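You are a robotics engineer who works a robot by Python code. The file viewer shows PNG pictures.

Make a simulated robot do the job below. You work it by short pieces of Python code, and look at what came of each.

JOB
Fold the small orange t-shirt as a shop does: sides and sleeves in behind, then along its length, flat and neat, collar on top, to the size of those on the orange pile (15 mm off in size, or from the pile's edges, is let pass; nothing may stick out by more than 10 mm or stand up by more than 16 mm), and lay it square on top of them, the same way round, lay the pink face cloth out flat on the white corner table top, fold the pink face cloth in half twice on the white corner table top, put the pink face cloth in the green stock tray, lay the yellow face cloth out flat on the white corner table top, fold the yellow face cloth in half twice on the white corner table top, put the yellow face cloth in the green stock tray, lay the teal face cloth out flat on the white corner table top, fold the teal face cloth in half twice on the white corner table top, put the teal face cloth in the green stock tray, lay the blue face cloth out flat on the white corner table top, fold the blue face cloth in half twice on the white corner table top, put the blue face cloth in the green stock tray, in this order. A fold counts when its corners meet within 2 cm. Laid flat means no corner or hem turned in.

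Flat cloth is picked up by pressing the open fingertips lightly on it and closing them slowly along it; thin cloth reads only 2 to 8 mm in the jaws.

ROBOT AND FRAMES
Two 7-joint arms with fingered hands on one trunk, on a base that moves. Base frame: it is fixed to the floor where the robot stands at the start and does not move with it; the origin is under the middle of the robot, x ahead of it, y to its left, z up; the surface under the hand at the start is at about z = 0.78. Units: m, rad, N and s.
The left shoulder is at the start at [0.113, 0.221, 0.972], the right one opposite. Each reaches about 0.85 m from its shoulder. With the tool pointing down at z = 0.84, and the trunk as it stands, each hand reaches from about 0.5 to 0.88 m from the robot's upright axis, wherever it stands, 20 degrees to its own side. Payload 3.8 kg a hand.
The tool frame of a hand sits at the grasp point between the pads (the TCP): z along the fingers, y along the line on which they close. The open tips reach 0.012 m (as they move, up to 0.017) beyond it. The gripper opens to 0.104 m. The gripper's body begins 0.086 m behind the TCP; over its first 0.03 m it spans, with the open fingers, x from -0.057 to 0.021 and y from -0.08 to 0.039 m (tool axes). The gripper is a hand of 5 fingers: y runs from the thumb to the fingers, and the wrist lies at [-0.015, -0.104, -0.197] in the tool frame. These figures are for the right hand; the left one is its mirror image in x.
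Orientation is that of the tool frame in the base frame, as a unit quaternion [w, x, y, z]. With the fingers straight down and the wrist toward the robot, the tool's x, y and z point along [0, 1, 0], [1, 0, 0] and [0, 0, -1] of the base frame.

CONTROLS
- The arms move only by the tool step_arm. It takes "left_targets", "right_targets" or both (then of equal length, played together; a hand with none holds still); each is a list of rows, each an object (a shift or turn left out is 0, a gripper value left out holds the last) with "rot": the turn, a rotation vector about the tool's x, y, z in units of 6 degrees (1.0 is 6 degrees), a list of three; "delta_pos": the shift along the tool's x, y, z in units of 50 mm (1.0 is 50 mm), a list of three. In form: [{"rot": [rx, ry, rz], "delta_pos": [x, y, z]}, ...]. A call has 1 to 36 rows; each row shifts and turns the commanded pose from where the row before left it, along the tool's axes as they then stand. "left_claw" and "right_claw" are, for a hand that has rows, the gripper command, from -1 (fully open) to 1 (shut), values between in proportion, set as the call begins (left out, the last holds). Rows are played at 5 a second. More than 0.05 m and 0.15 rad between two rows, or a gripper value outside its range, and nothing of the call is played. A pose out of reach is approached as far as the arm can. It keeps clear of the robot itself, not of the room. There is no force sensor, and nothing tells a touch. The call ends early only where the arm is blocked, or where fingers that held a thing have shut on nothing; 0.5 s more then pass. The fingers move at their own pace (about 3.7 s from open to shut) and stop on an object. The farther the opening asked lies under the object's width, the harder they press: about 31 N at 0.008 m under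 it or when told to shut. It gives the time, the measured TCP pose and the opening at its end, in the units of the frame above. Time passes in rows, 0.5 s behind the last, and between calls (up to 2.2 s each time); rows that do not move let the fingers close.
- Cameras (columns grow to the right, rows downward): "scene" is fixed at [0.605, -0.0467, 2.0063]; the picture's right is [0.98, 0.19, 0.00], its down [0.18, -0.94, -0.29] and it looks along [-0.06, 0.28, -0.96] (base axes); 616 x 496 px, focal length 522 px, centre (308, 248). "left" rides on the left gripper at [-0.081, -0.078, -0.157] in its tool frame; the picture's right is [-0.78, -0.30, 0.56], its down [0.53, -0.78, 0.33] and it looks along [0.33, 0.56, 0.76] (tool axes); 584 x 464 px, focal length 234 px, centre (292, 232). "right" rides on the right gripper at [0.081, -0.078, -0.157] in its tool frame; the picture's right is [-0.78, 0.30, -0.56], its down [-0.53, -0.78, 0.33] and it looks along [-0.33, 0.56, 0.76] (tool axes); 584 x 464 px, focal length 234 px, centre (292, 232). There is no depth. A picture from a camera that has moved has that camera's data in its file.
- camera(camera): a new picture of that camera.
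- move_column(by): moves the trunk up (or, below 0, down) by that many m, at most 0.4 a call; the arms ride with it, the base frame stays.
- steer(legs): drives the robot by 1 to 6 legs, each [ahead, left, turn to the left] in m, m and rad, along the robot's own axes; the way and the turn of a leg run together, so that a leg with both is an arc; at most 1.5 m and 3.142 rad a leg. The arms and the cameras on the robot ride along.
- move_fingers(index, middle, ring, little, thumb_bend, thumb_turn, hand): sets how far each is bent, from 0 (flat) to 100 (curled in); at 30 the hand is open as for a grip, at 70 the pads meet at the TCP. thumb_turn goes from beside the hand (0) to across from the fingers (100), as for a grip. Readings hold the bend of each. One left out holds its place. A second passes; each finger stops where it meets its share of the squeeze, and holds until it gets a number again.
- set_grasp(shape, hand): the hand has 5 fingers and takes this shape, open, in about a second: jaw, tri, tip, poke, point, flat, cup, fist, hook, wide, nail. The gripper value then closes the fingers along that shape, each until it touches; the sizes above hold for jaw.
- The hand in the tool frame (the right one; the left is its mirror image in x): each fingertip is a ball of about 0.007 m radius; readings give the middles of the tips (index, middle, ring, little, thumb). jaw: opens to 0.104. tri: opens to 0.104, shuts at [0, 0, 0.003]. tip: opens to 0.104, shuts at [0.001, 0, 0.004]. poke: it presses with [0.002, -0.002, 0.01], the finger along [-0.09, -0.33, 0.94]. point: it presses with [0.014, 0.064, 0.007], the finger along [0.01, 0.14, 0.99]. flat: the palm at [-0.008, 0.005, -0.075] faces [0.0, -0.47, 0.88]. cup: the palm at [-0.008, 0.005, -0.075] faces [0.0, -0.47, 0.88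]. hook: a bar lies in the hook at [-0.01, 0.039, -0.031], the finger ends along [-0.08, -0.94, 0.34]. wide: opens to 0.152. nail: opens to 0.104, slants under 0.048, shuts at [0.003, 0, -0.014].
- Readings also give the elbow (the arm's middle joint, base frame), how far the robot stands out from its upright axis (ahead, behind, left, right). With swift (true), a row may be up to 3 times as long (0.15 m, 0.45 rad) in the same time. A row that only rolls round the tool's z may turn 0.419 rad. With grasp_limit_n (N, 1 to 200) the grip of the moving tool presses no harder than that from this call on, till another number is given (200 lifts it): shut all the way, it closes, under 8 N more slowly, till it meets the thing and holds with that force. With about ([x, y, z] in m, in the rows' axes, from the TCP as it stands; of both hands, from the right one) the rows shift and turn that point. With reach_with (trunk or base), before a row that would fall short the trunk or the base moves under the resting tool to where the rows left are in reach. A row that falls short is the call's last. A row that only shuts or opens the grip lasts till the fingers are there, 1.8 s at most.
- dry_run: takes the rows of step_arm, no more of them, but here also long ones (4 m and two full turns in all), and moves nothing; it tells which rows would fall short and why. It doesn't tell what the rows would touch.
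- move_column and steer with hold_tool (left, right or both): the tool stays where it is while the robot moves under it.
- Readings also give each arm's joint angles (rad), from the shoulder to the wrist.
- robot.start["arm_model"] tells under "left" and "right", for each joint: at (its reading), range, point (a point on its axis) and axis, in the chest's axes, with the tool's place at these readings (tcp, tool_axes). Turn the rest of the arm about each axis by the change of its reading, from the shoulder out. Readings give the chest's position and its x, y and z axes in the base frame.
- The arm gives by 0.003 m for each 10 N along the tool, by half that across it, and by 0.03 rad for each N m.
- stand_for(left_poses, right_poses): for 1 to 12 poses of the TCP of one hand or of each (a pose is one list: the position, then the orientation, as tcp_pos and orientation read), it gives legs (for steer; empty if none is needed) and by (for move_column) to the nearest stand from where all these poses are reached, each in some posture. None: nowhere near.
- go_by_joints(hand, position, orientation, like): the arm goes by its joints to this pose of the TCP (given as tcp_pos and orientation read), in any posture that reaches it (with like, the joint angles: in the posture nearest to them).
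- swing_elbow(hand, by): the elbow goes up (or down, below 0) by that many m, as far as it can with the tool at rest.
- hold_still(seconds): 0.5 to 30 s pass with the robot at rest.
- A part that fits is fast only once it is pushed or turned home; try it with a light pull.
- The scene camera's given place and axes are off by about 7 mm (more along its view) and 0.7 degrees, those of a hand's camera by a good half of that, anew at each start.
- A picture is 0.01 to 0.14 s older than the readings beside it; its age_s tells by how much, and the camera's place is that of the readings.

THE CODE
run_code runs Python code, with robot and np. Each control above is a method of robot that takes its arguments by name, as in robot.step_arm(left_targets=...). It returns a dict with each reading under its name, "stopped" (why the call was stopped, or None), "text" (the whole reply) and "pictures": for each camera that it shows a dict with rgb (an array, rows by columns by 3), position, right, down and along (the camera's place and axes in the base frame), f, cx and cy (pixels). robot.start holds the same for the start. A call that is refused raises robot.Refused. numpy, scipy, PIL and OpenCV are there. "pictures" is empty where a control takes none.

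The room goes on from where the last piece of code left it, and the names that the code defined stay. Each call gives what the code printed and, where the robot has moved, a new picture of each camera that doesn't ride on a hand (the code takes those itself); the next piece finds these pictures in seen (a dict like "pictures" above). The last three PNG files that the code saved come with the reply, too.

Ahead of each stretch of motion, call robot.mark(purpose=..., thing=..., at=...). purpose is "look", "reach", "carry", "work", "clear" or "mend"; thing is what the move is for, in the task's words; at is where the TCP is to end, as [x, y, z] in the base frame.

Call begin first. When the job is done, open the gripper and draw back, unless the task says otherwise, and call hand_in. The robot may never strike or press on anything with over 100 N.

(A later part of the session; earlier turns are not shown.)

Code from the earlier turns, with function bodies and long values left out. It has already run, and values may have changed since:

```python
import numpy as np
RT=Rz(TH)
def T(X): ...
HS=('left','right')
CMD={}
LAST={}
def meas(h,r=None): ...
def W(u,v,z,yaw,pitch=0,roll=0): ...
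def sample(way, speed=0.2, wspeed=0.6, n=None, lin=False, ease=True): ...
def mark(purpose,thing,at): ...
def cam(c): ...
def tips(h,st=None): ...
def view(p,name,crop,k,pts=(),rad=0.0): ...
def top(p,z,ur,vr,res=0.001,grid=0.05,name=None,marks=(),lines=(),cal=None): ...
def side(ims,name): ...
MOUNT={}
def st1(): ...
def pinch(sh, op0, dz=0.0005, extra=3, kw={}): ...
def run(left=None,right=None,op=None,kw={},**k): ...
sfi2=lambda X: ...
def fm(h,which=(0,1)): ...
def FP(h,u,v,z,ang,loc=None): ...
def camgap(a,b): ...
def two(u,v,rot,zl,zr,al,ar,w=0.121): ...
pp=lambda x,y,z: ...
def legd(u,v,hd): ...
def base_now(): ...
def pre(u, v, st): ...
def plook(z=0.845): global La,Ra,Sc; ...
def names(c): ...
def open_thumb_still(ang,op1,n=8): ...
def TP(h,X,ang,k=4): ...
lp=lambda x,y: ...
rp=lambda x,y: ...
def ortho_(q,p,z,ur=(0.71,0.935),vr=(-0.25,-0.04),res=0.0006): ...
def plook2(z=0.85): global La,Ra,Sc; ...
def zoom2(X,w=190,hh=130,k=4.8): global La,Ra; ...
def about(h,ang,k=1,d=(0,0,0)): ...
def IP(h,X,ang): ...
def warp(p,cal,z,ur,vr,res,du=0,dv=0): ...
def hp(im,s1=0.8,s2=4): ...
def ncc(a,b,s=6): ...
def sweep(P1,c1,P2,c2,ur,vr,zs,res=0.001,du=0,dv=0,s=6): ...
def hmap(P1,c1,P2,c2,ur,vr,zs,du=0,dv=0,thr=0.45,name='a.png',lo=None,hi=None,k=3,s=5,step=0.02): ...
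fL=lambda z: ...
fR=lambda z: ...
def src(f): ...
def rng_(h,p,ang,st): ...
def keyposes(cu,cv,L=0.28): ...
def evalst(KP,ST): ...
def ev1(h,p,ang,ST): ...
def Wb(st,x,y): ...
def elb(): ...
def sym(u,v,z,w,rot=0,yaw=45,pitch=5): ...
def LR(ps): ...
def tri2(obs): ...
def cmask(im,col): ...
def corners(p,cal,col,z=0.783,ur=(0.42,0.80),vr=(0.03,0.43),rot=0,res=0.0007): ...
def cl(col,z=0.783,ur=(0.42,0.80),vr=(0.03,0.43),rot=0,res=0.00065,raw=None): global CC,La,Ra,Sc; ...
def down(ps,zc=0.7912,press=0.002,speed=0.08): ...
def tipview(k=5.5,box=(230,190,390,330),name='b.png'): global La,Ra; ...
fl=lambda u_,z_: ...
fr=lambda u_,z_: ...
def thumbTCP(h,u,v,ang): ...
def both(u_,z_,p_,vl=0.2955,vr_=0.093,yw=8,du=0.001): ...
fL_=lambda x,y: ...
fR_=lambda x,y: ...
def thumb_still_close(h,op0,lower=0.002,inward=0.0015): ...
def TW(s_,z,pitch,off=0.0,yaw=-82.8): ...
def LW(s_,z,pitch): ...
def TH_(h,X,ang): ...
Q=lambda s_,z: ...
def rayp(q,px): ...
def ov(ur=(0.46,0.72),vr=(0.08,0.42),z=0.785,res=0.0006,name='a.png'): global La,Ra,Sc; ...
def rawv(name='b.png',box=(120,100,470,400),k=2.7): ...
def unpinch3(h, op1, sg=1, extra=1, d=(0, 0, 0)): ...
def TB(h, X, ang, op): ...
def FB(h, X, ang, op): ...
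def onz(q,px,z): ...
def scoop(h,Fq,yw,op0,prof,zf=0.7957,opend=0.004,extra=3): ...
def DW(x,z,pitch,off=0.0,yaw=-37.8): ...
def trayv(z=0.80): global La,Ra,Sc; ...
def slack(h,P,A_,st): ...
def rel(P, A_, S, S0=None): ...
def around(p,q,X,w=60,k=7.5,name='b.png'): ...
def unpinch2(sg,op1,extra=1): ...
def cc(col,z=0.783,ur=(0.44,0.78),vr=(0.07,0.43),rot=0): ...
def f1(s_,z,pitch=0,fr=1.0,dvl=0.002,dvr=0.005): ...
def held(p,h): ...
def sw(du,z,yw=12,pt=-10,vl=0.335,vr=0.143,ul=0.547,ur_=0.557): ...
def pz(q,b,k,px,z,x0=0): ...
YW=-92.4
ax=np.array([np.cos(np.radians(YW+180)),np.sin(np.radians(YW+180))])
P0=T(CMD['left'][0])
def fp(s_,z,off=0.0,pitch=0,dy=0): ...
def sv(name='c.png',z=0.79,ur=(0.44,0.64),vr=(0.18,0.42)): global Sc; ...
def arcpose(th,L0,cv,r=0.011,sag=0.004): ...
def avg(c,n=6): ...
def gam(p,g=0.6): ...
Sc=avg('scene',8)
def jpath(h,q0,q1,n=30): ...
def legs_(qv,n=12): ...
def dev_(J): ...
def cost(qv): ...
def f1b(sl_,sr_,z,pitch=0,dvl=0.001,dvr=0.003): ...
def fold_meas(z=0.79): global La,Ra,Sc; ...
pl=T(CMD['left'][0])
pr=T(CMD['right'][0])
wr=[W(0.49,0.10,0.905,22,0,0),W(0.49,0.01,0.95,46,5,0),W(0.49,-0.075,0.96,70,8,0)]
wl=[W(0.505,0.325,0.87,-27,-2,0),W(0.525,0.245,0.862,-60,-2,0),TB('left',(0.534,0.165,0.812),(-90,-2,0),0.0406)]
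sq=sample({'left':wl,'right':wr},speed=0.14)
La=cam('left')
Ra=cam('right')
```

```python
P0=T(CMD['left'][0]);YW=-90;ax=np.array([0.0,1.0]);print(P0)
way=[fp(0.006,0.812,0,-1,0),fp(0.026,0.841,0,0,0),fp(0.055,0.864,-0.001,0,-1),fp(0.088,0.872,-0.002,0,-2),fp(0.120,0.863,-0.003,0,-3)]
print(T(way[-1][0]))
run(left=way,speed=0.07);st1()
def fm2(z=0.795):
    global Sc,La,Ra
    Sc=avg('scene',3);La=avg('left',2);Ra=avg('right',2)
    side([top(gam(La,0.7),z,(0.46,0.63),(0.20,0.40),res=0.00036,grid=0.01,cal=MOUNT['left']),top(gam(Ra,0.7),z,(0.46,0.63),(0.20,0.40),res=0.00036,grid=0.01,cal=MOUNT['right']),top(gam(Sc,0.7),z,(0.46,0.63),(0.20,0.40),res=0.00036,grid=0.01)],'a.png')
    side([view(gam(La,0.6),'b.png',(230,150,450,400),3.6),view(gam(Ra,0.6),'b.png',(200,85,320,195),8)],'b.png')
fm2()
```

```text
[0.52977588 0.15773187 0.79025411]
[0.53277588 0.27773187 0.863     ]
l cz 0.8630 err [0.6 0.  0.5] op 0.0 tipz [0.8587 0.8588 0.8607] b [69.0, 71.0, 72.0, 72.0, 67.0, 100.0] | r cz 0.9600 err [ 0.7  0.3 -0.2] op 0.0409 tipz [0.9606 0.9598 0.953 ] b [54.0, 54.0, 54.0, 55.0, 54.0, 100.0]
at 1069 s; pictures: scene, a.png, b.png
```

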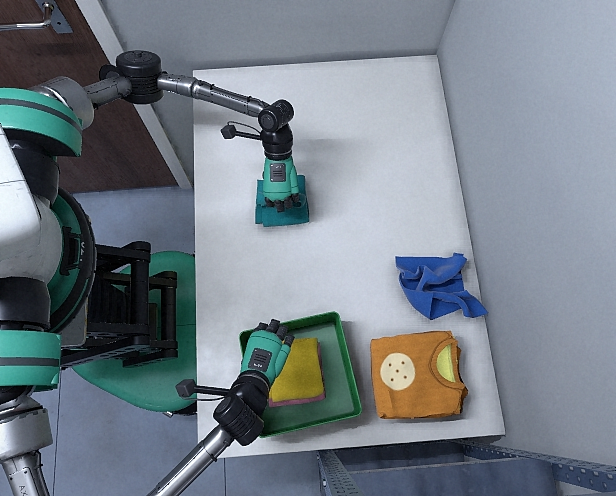

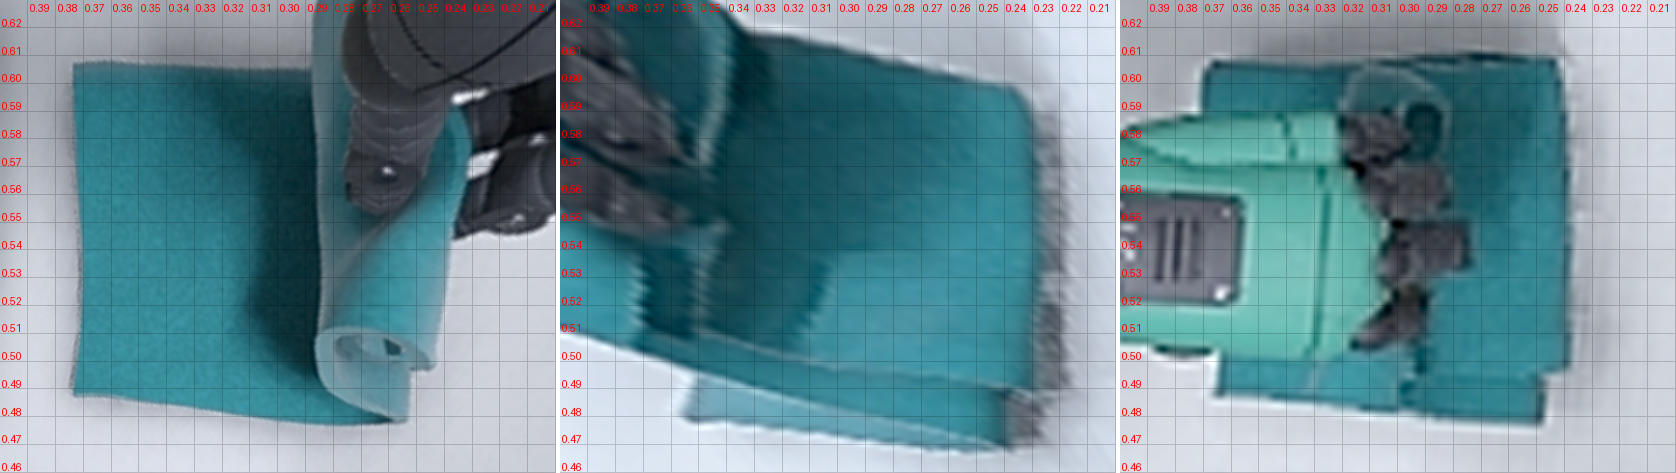

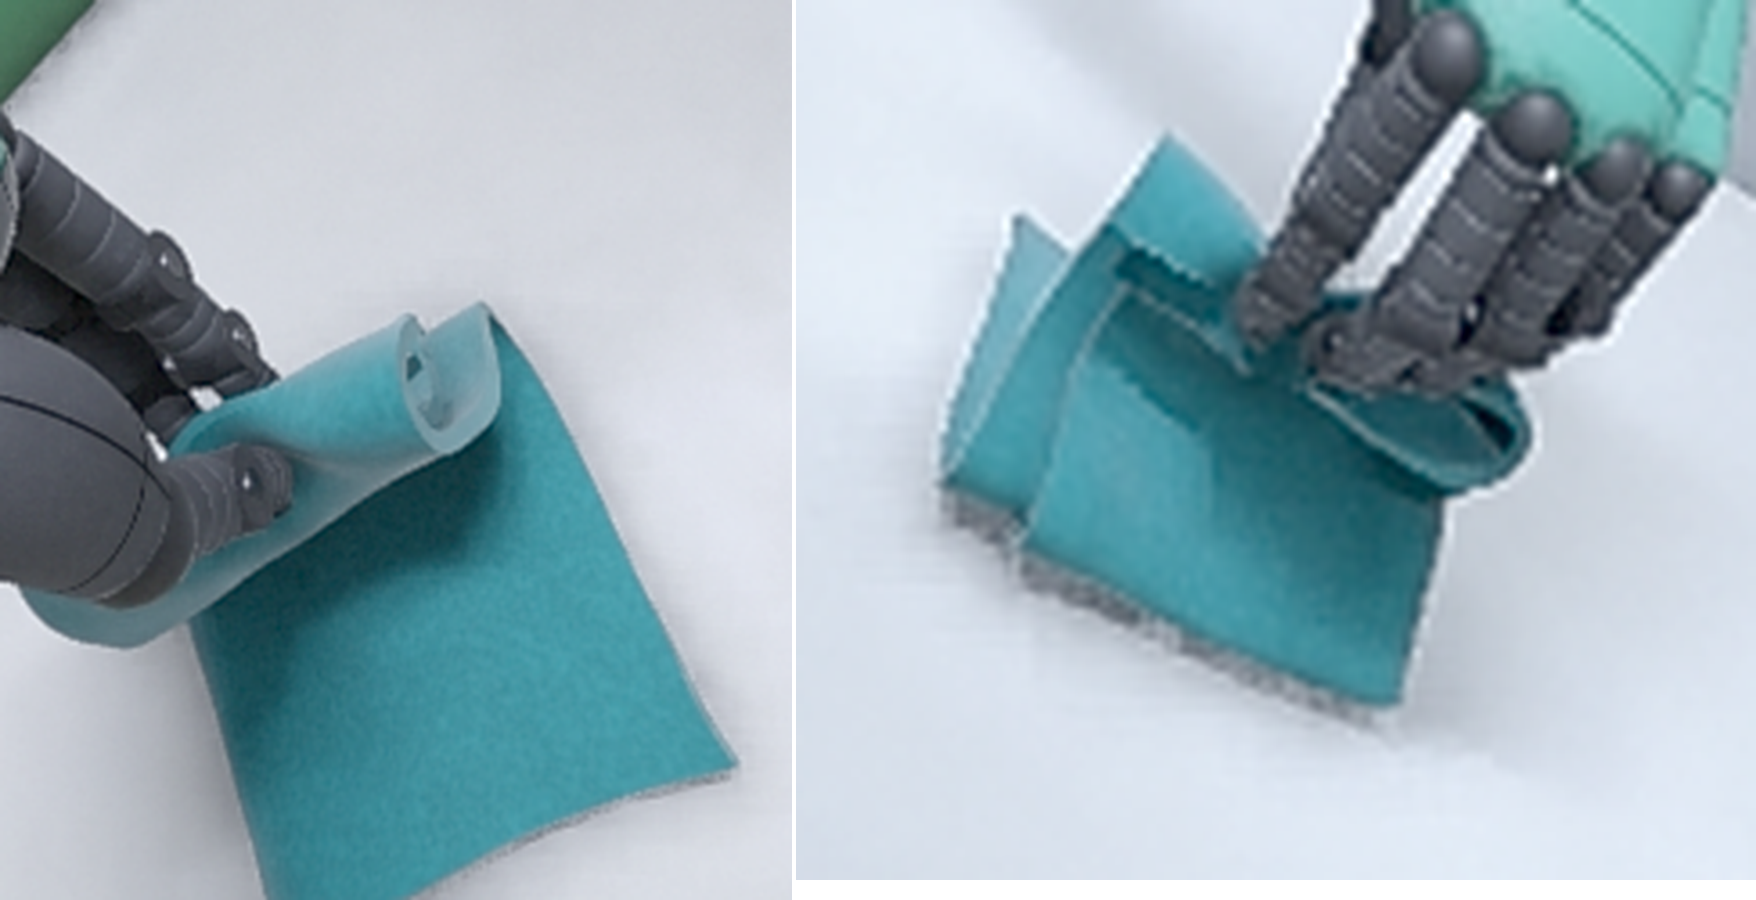

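```python
way=[fp(0.137,0.858,-0.003,0,0),fp(0.152,0.845,-0.003,0,1)]
run(left=way,speed=0.04);st1();fm2()
```

```text
l cz 0.8450 err [ 0.2 -0.1  0.1] op 0.0 tipz [0.8403 0.8404 0.8423] b [69.0, 71.0, 72.0, 72.0, 67.0, 100.0] | r cz 0.9600 err [ 0.7  0.3 -0.3] op 0.0409 tipz [0.9605 0.9597 0.9529] b [54.0, 54.0, 54.0, 55.0, 54.0, 100.0]
at 1071 s; pictures: scene, a.png, b.png
```

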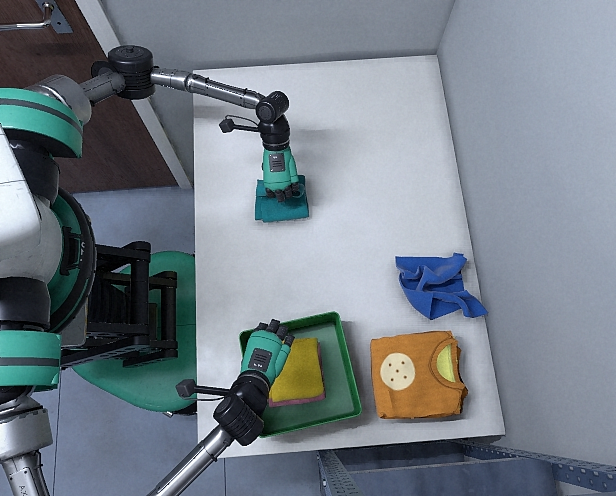

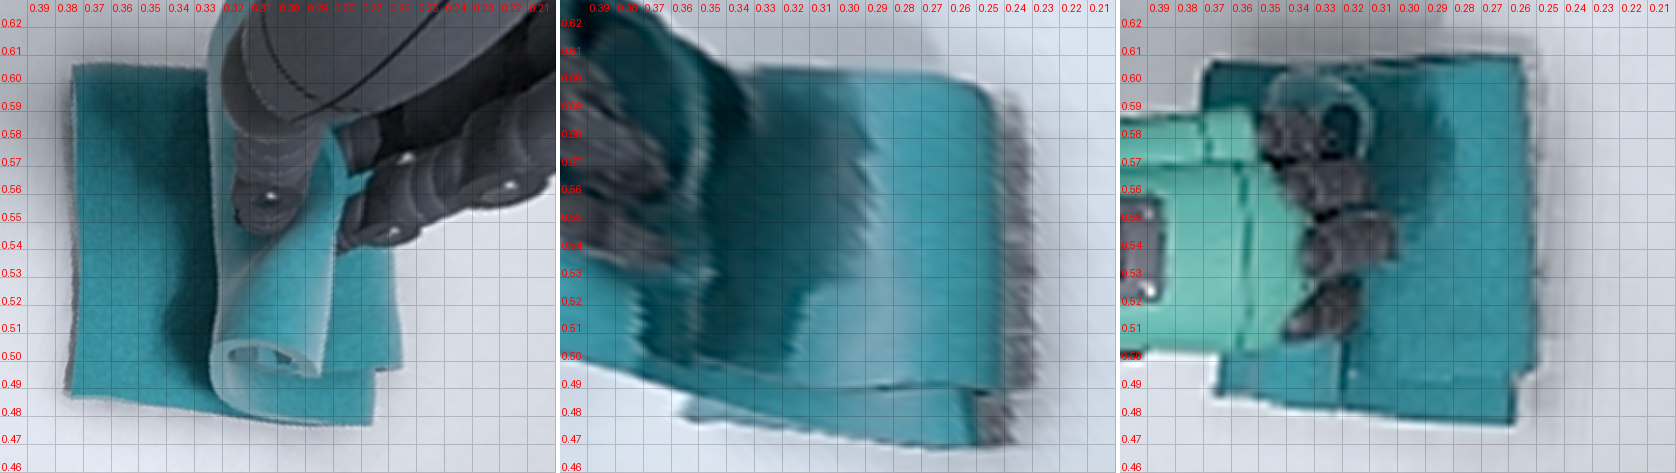

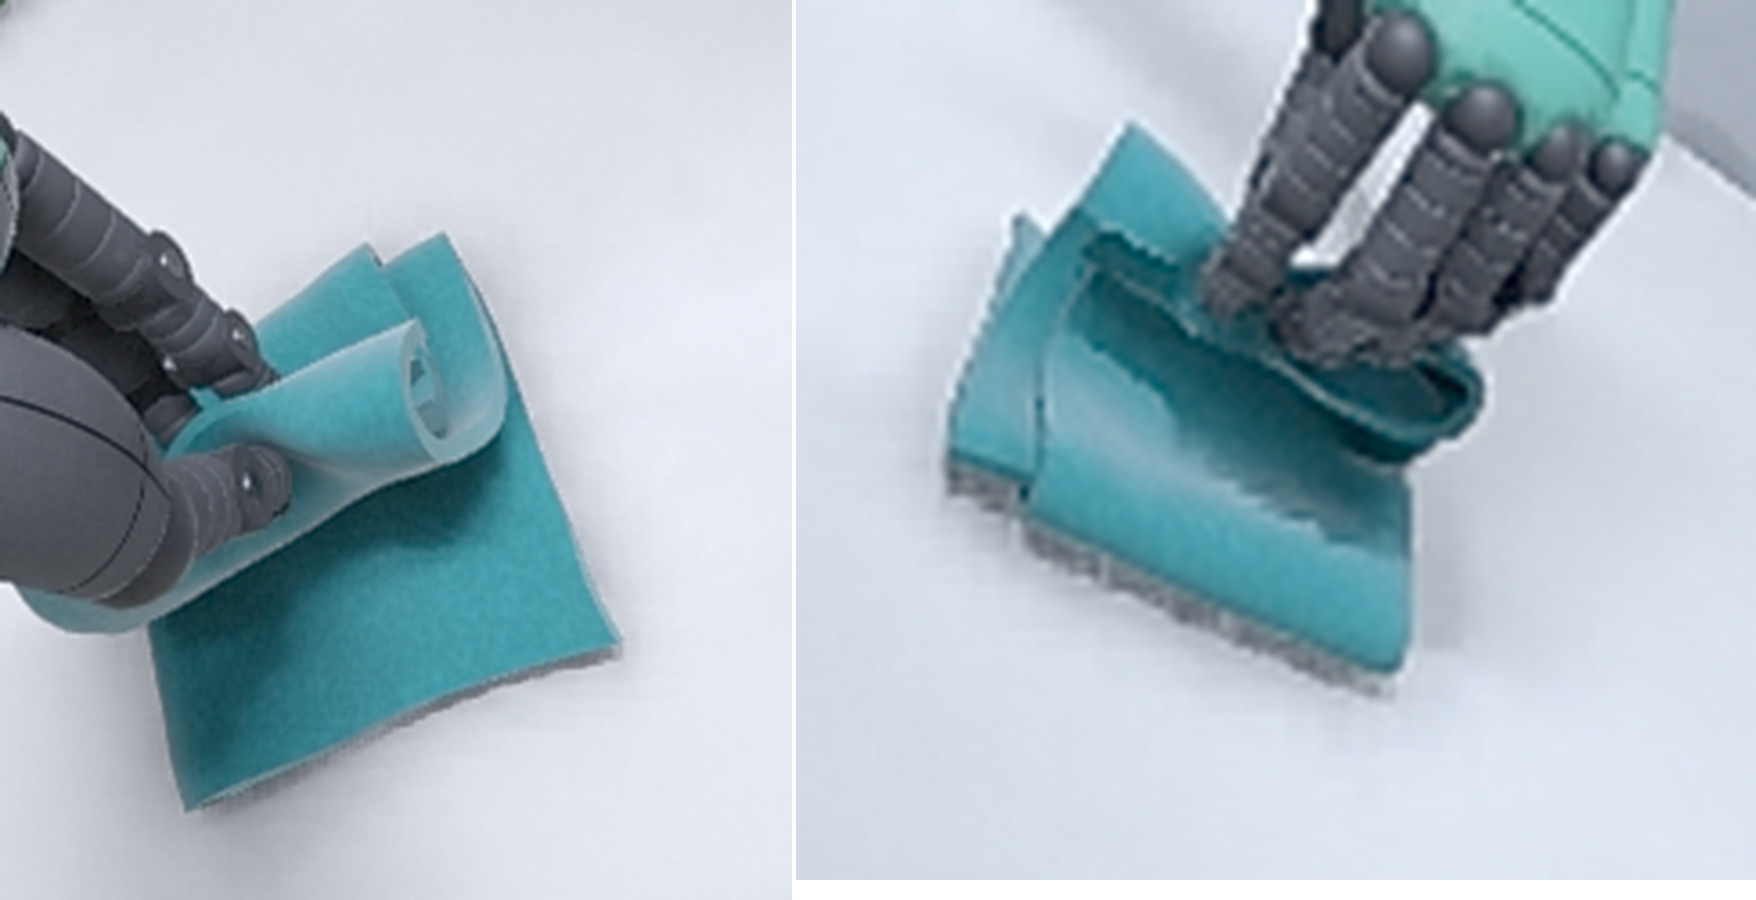

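```python
mark('mend','teal face cloth',fp(0.08,0.866,-0.002,0,0))
way=[fp(0.128,0.861,-0.003,0,0),fp(0.102,0.869,-0.002,0,0),fp(0.078,0.866,-0.002,0,0)]
run(left=way,speed=0.06);st1();fm2()
```

```text
l cz 0.8660 err [0.5 0.  0. ] op 0.0 tipz [0.8612 0.8613 0.8632] b [69.0, 71.0, 72.0, 72.0, 67.0, 100.0] | r cz 0.9600 err [ 0.7  0.3 -0.2] op 0.0409 tipz [0.9606 0.9598 0.953 ] b [54.0, 54.0, 54.0, 55.0, 54.0, 100.0]
at 1073 s; pictures: scene, a.png, b.png
```

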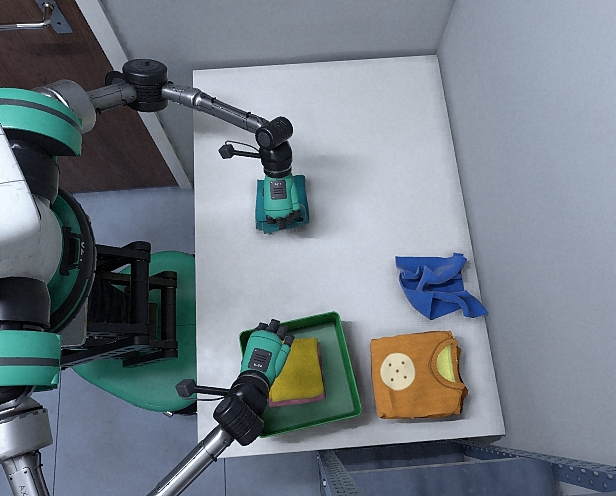

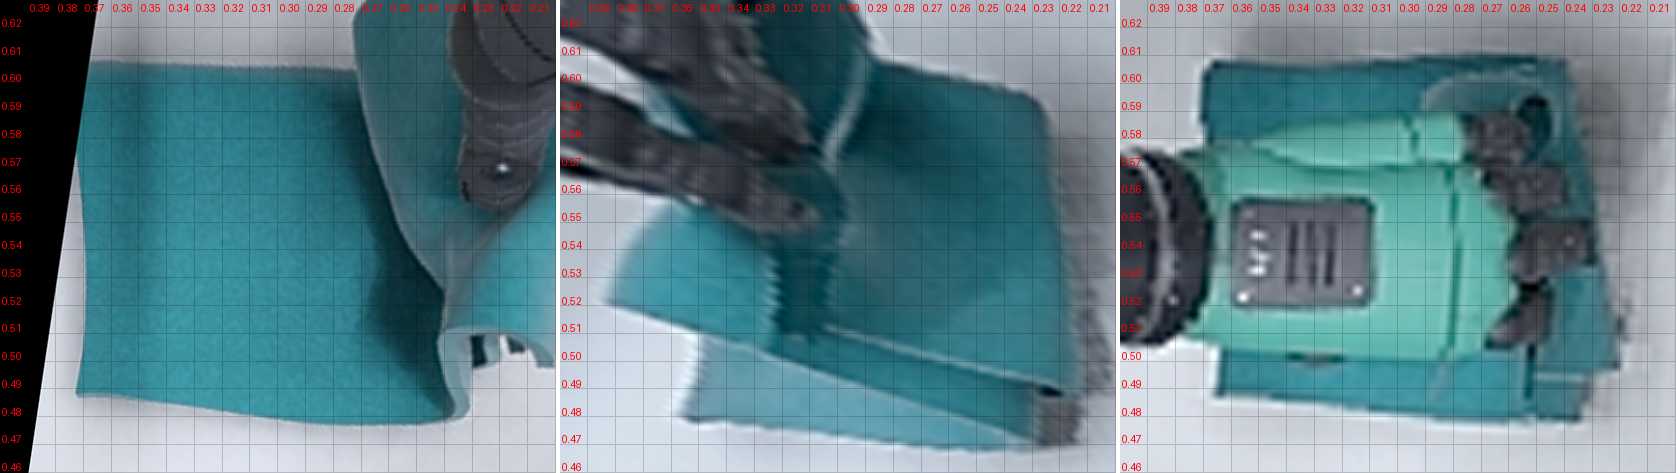

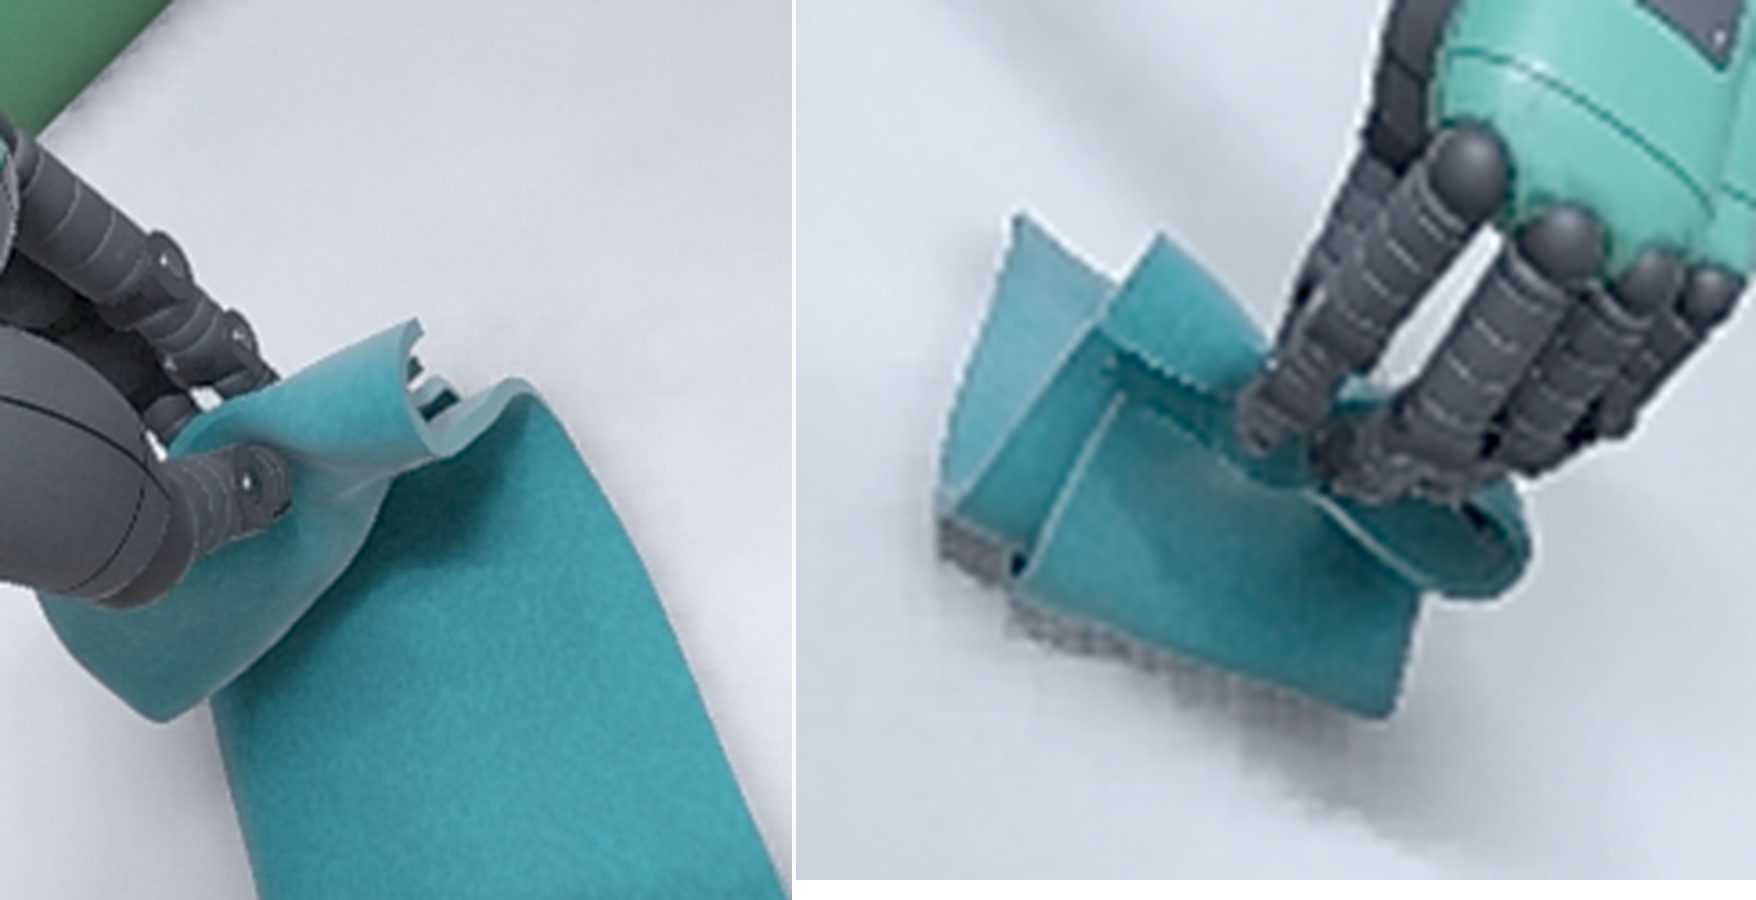

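```python
mark('work','teal face cloth',fp(0.152,0.82,-0.003,0,0))
way=[fp(0.10,0.864,-0.002,0,0),fp(0.121,0.852,-0.003,0,0),fp(0.135,0.838,-0.003,0,0)]
run(left=way,speed=0.05);st1();fm2()
```

```text
l cz 0.8380 err [0.5 0.1 0.1] op 0.0 tipz [0.8333 0.8334 0.8353] b [69.0, 71.0, 72.0, 72.0, 67.0, 100.0] | r cz 0.9600 err [ 0.6  0.2 -0.3] op 0.0409 tipz [0.9605 0.9597 0.9529] b [54.0, 54.0, 54.0, 55.0, 54.0, 100.0]
at 1075 s; pictures: scene, a.png, b.png
```

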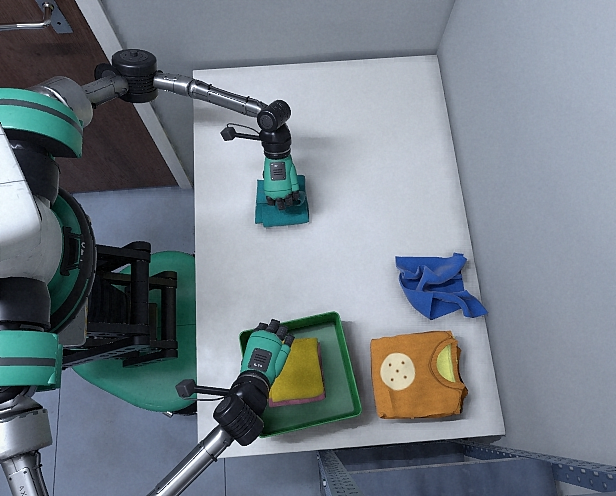

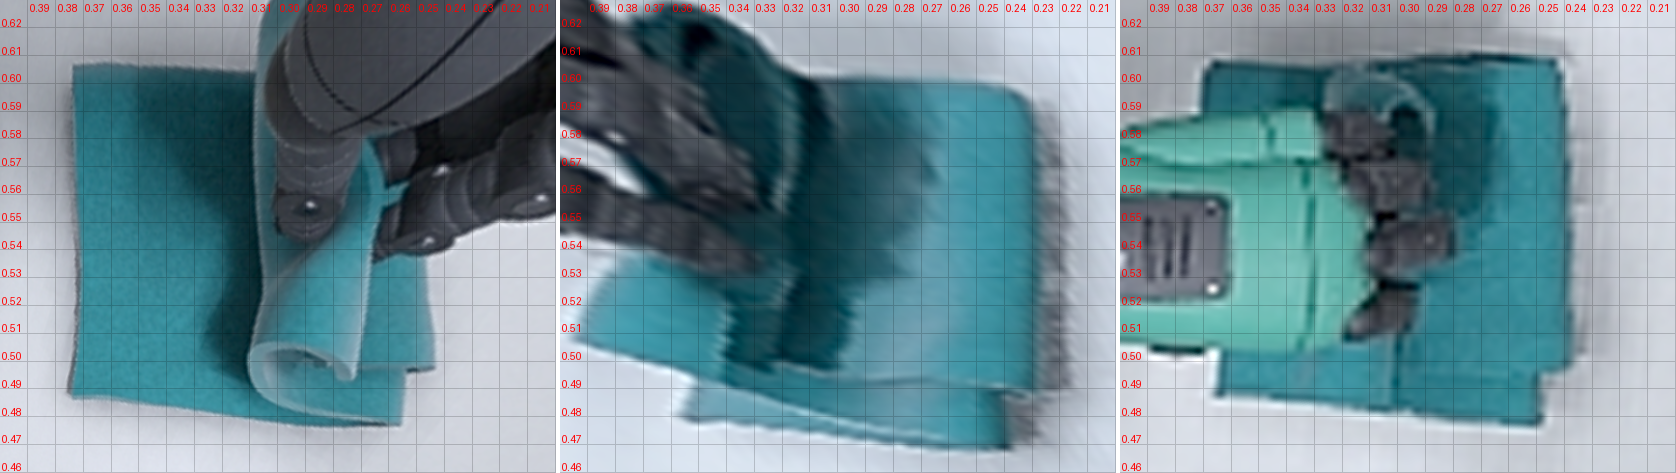

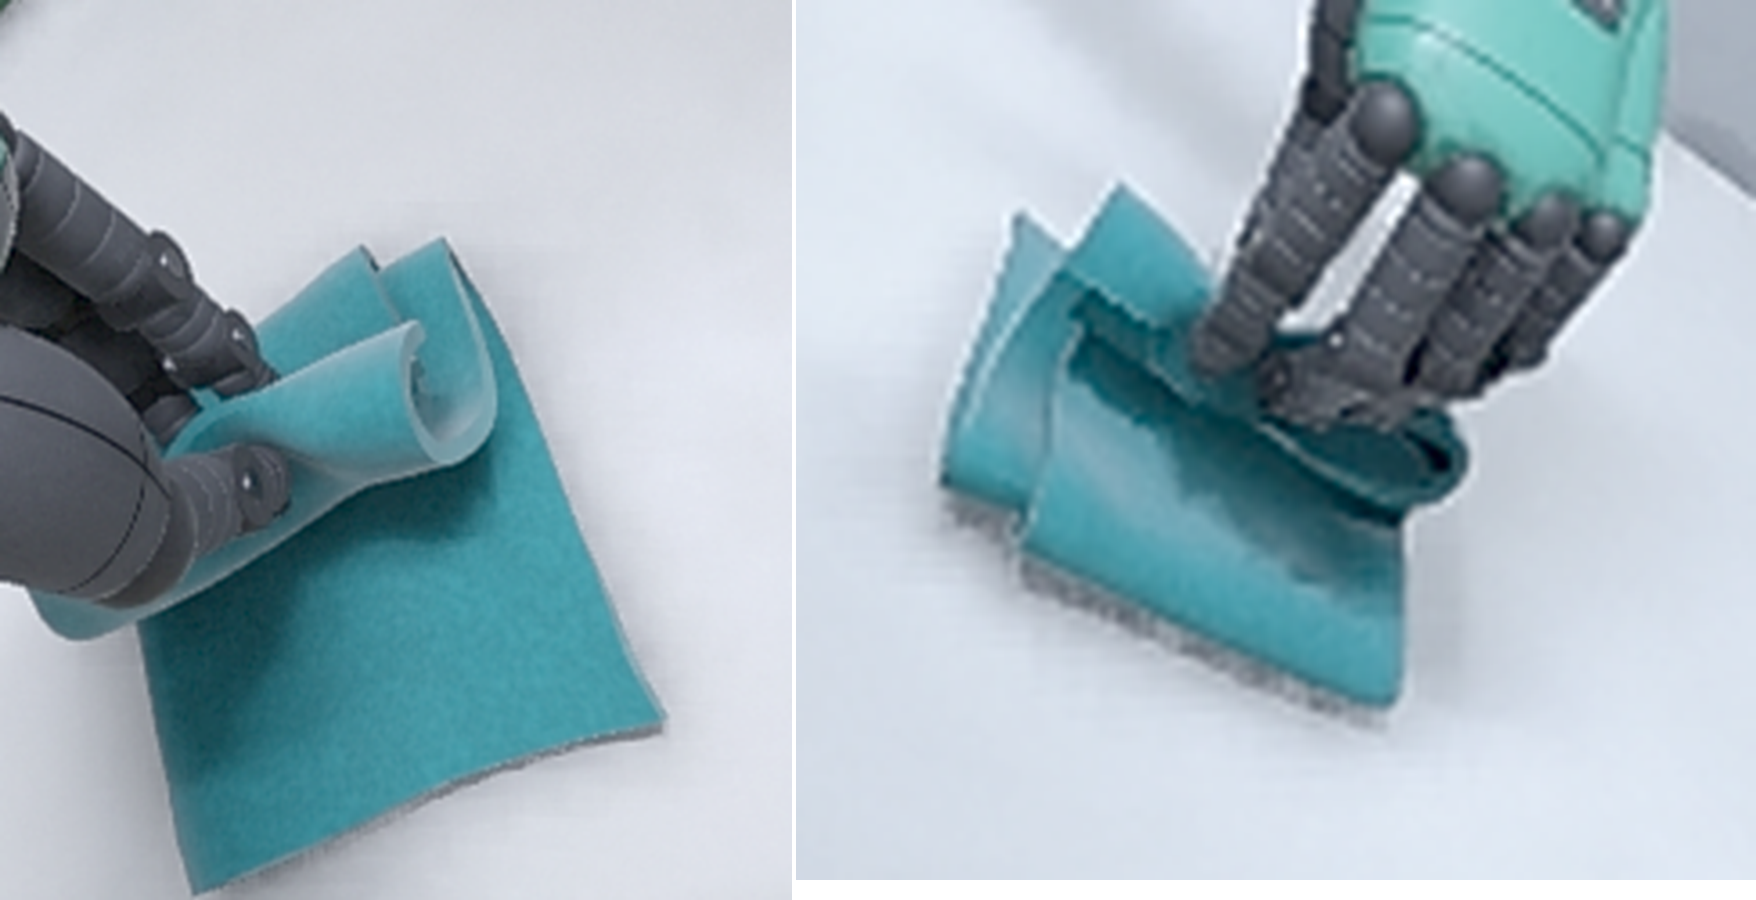

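```python
run(left=[fp(0.1445,0.838,-0.003,0,2)],speed=0.03);st1();fm2()
```

```text
l cz 0.8380 err [ 0.5 -0.5  0.3] op 0.0 tipz [0.8329 0.8336 0.8355] b [69.0, 71.0, 72.0, 72.0, 67.0, 100.0] | r cz 0.9600 err [ 0.7  0.3 -0.3] op 0.0409 tipz [0.9605 0.9597 0.9529] b [54.0, 54.0, 54.0, 55.0, 54.0, 100.0]
at 1076 s; pictures: scene, a.png, b.png
```

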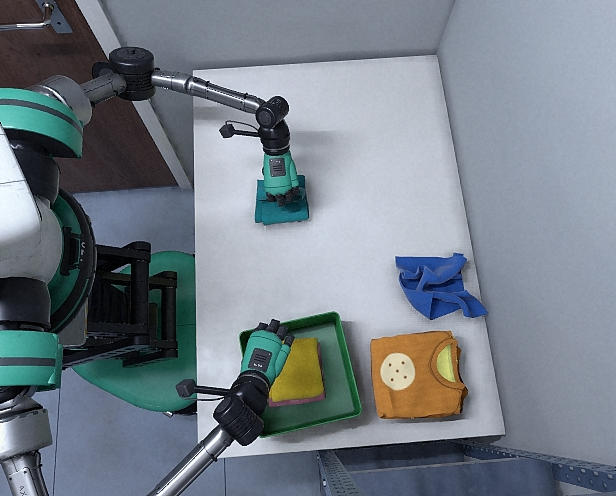

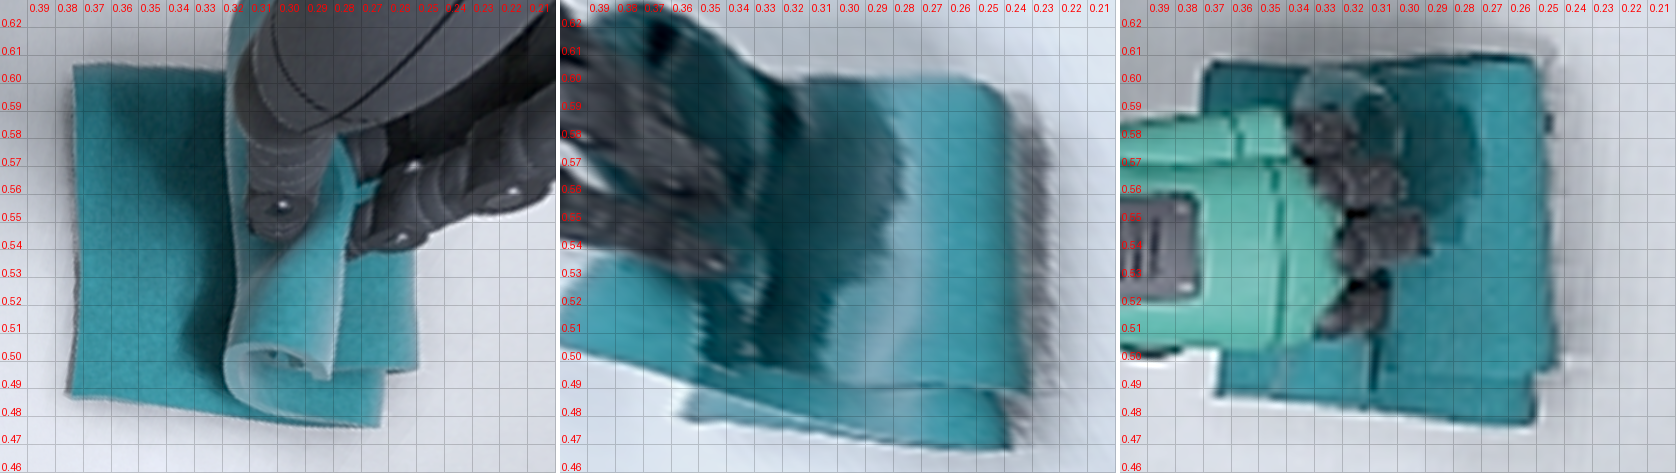

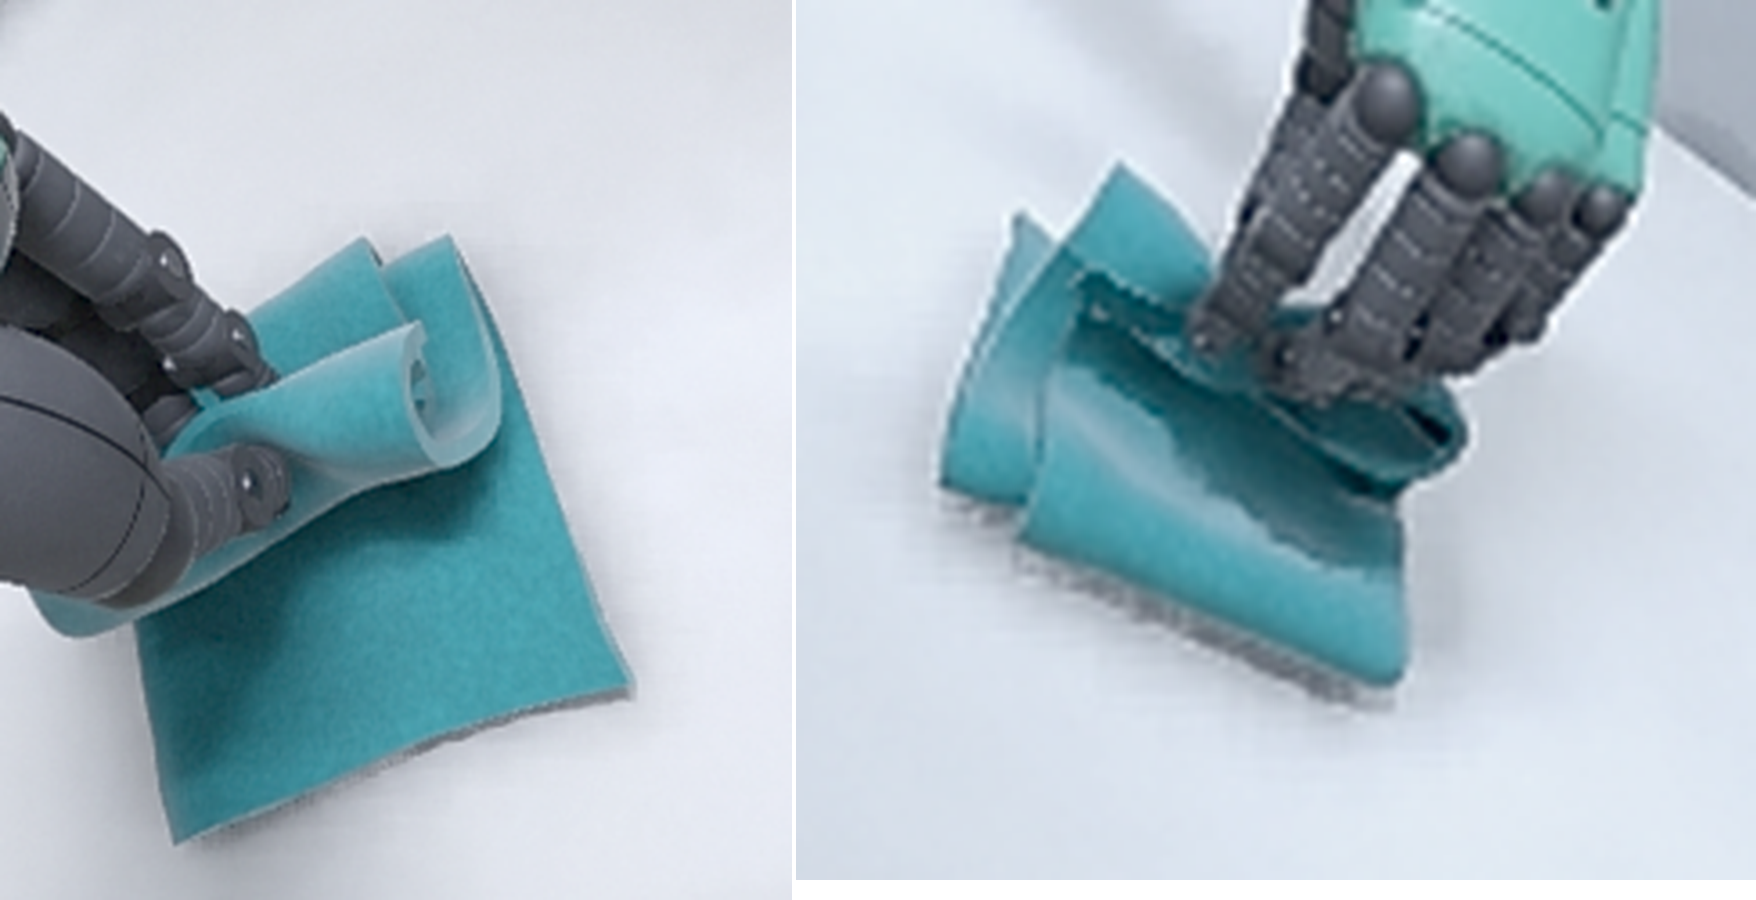

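```python
run(left=[fp(0.140,0.834,-0.003,2,3),fp(0.141,0.825,-0.004,2,4)],speed=0.03);st1();fm2()
```

```text
l cz 0.8250 err [-0.2 -0.1  0.5] op 0.0 tipz [0.8213 0.8204 0.8223] b [69.0, 71.0, 72.0, 72.0, 67.0, 100.0] | r cz 0.9600 err [ 0.7  0.3 -0.3] op 0.0409 tipz [0.9605 0.9597 0.9529] b [54.0, 54.0, 54.0, 55.0, 54.0, 100.0]
at 1077 s; pictures: scene, a.png, b.png
```

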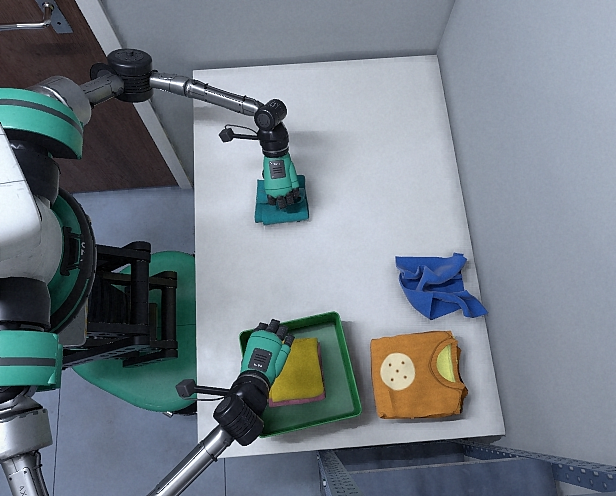

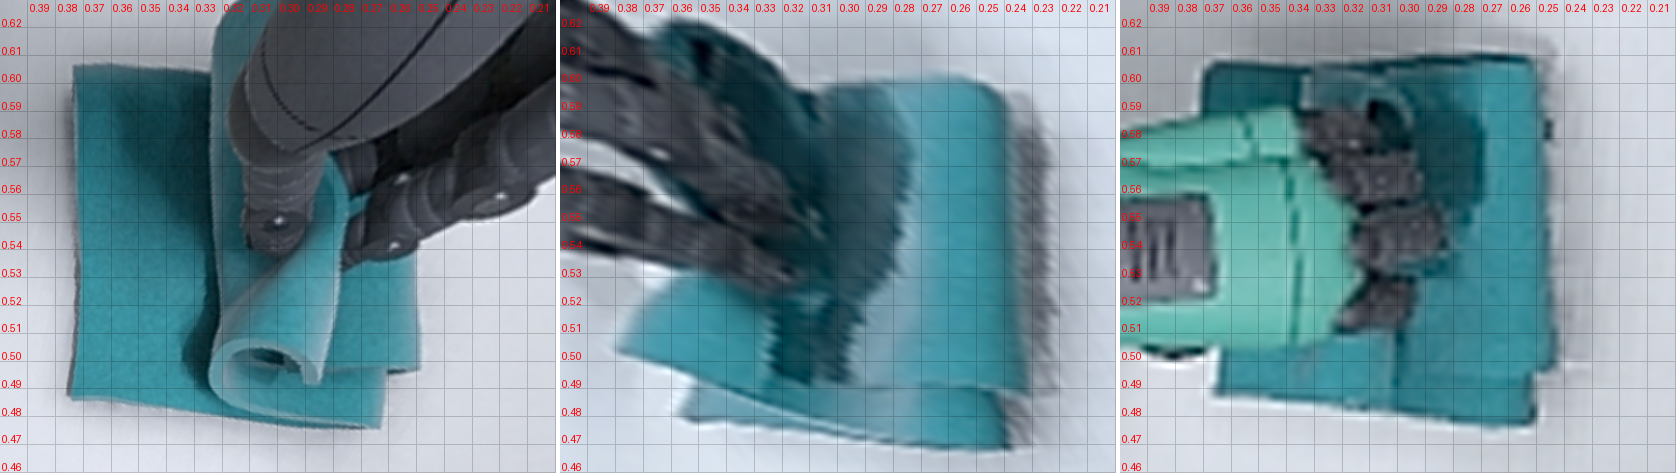

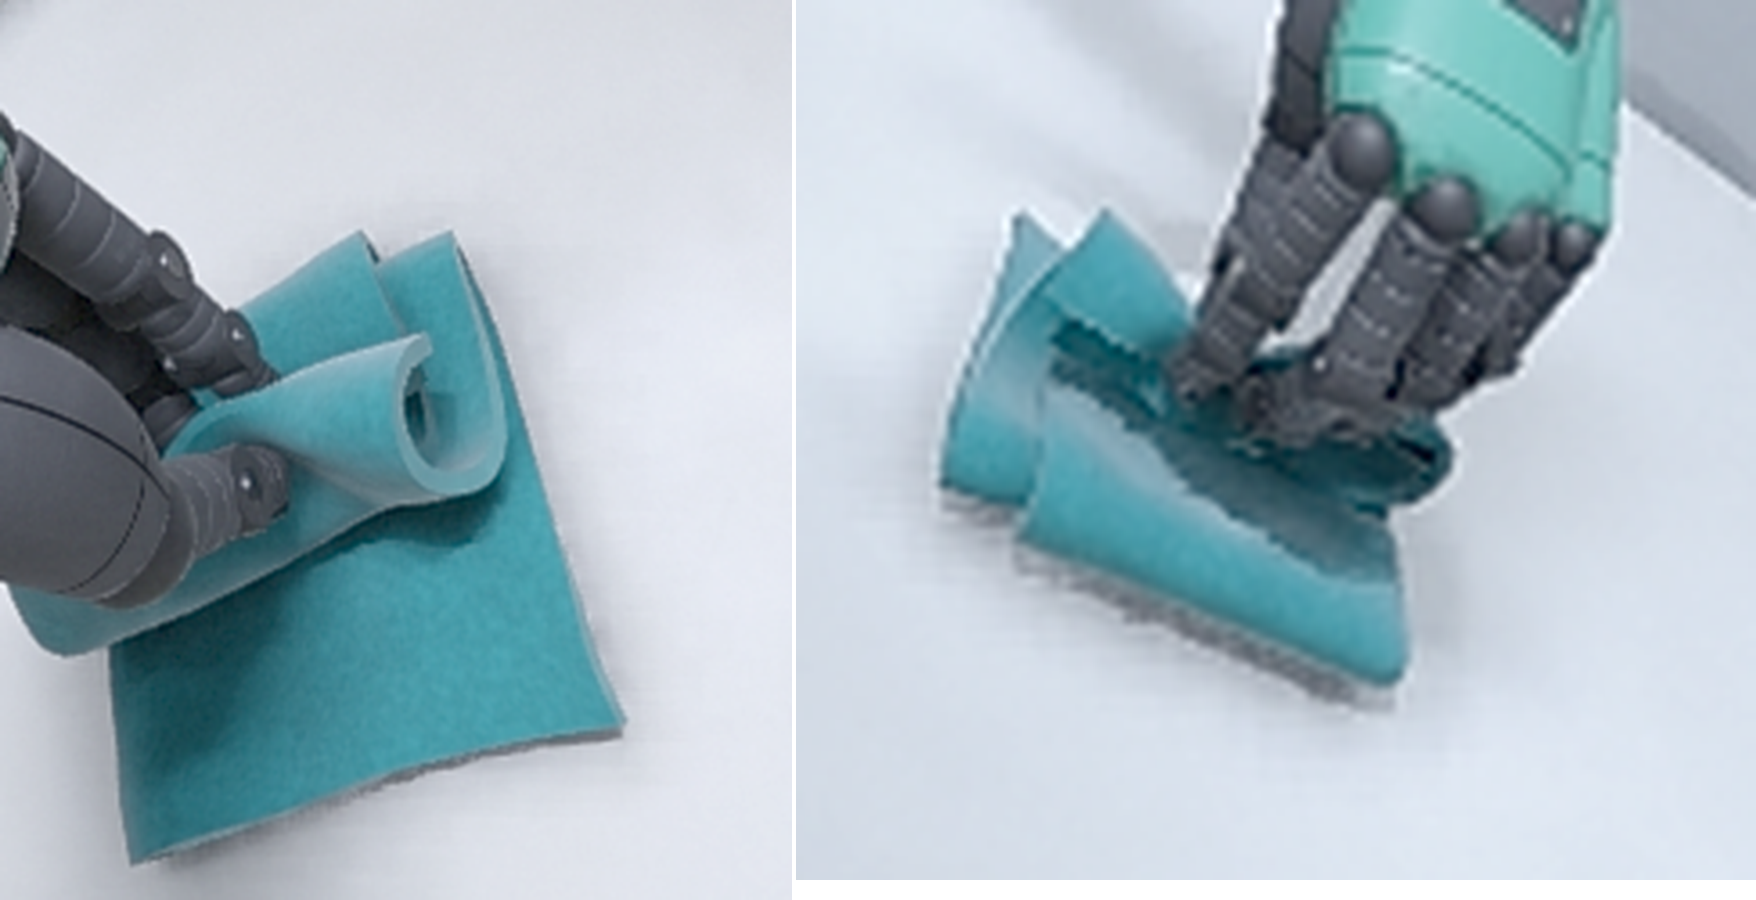

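```python
run(left=[fp(0.151,0.821,-0.007,-1,1)],speed=0.03)
mark('clear','teal face cloth',fp(0.20,0.85,-0.007,-3,0))
unpinch3('left',0.0406);st1();print(tips('left')@RT);fm2(0.80)
```

```text
l cz 0.8213 err [-0.2 -0.1  0.3] op 0.0404 tipz [0.817  0.8171 0.8188] b [54.0, 54.0, 54.0, 54.0, 55.0, 100.0] | r cz 0.9600 err [ 0.6  0.2 -0.3] op 0.0409 tipz [0.9605 0.9597 0.9529] b [54.0, 54.0, 54.0, 55.0, 54.0, 100.0]
[[0.53063302 0.29939116 0.8170288 ]
 [0.54771319 0.30060915 0.81709592]
 [0.56311781 0.29980687 0.82161961]
 [0.5799275  0.29769611 0.83292222]
 [0.53486458 0.35655676 0.81877457]]
at 1080 s; pictures: scene, a.png, b.png
```

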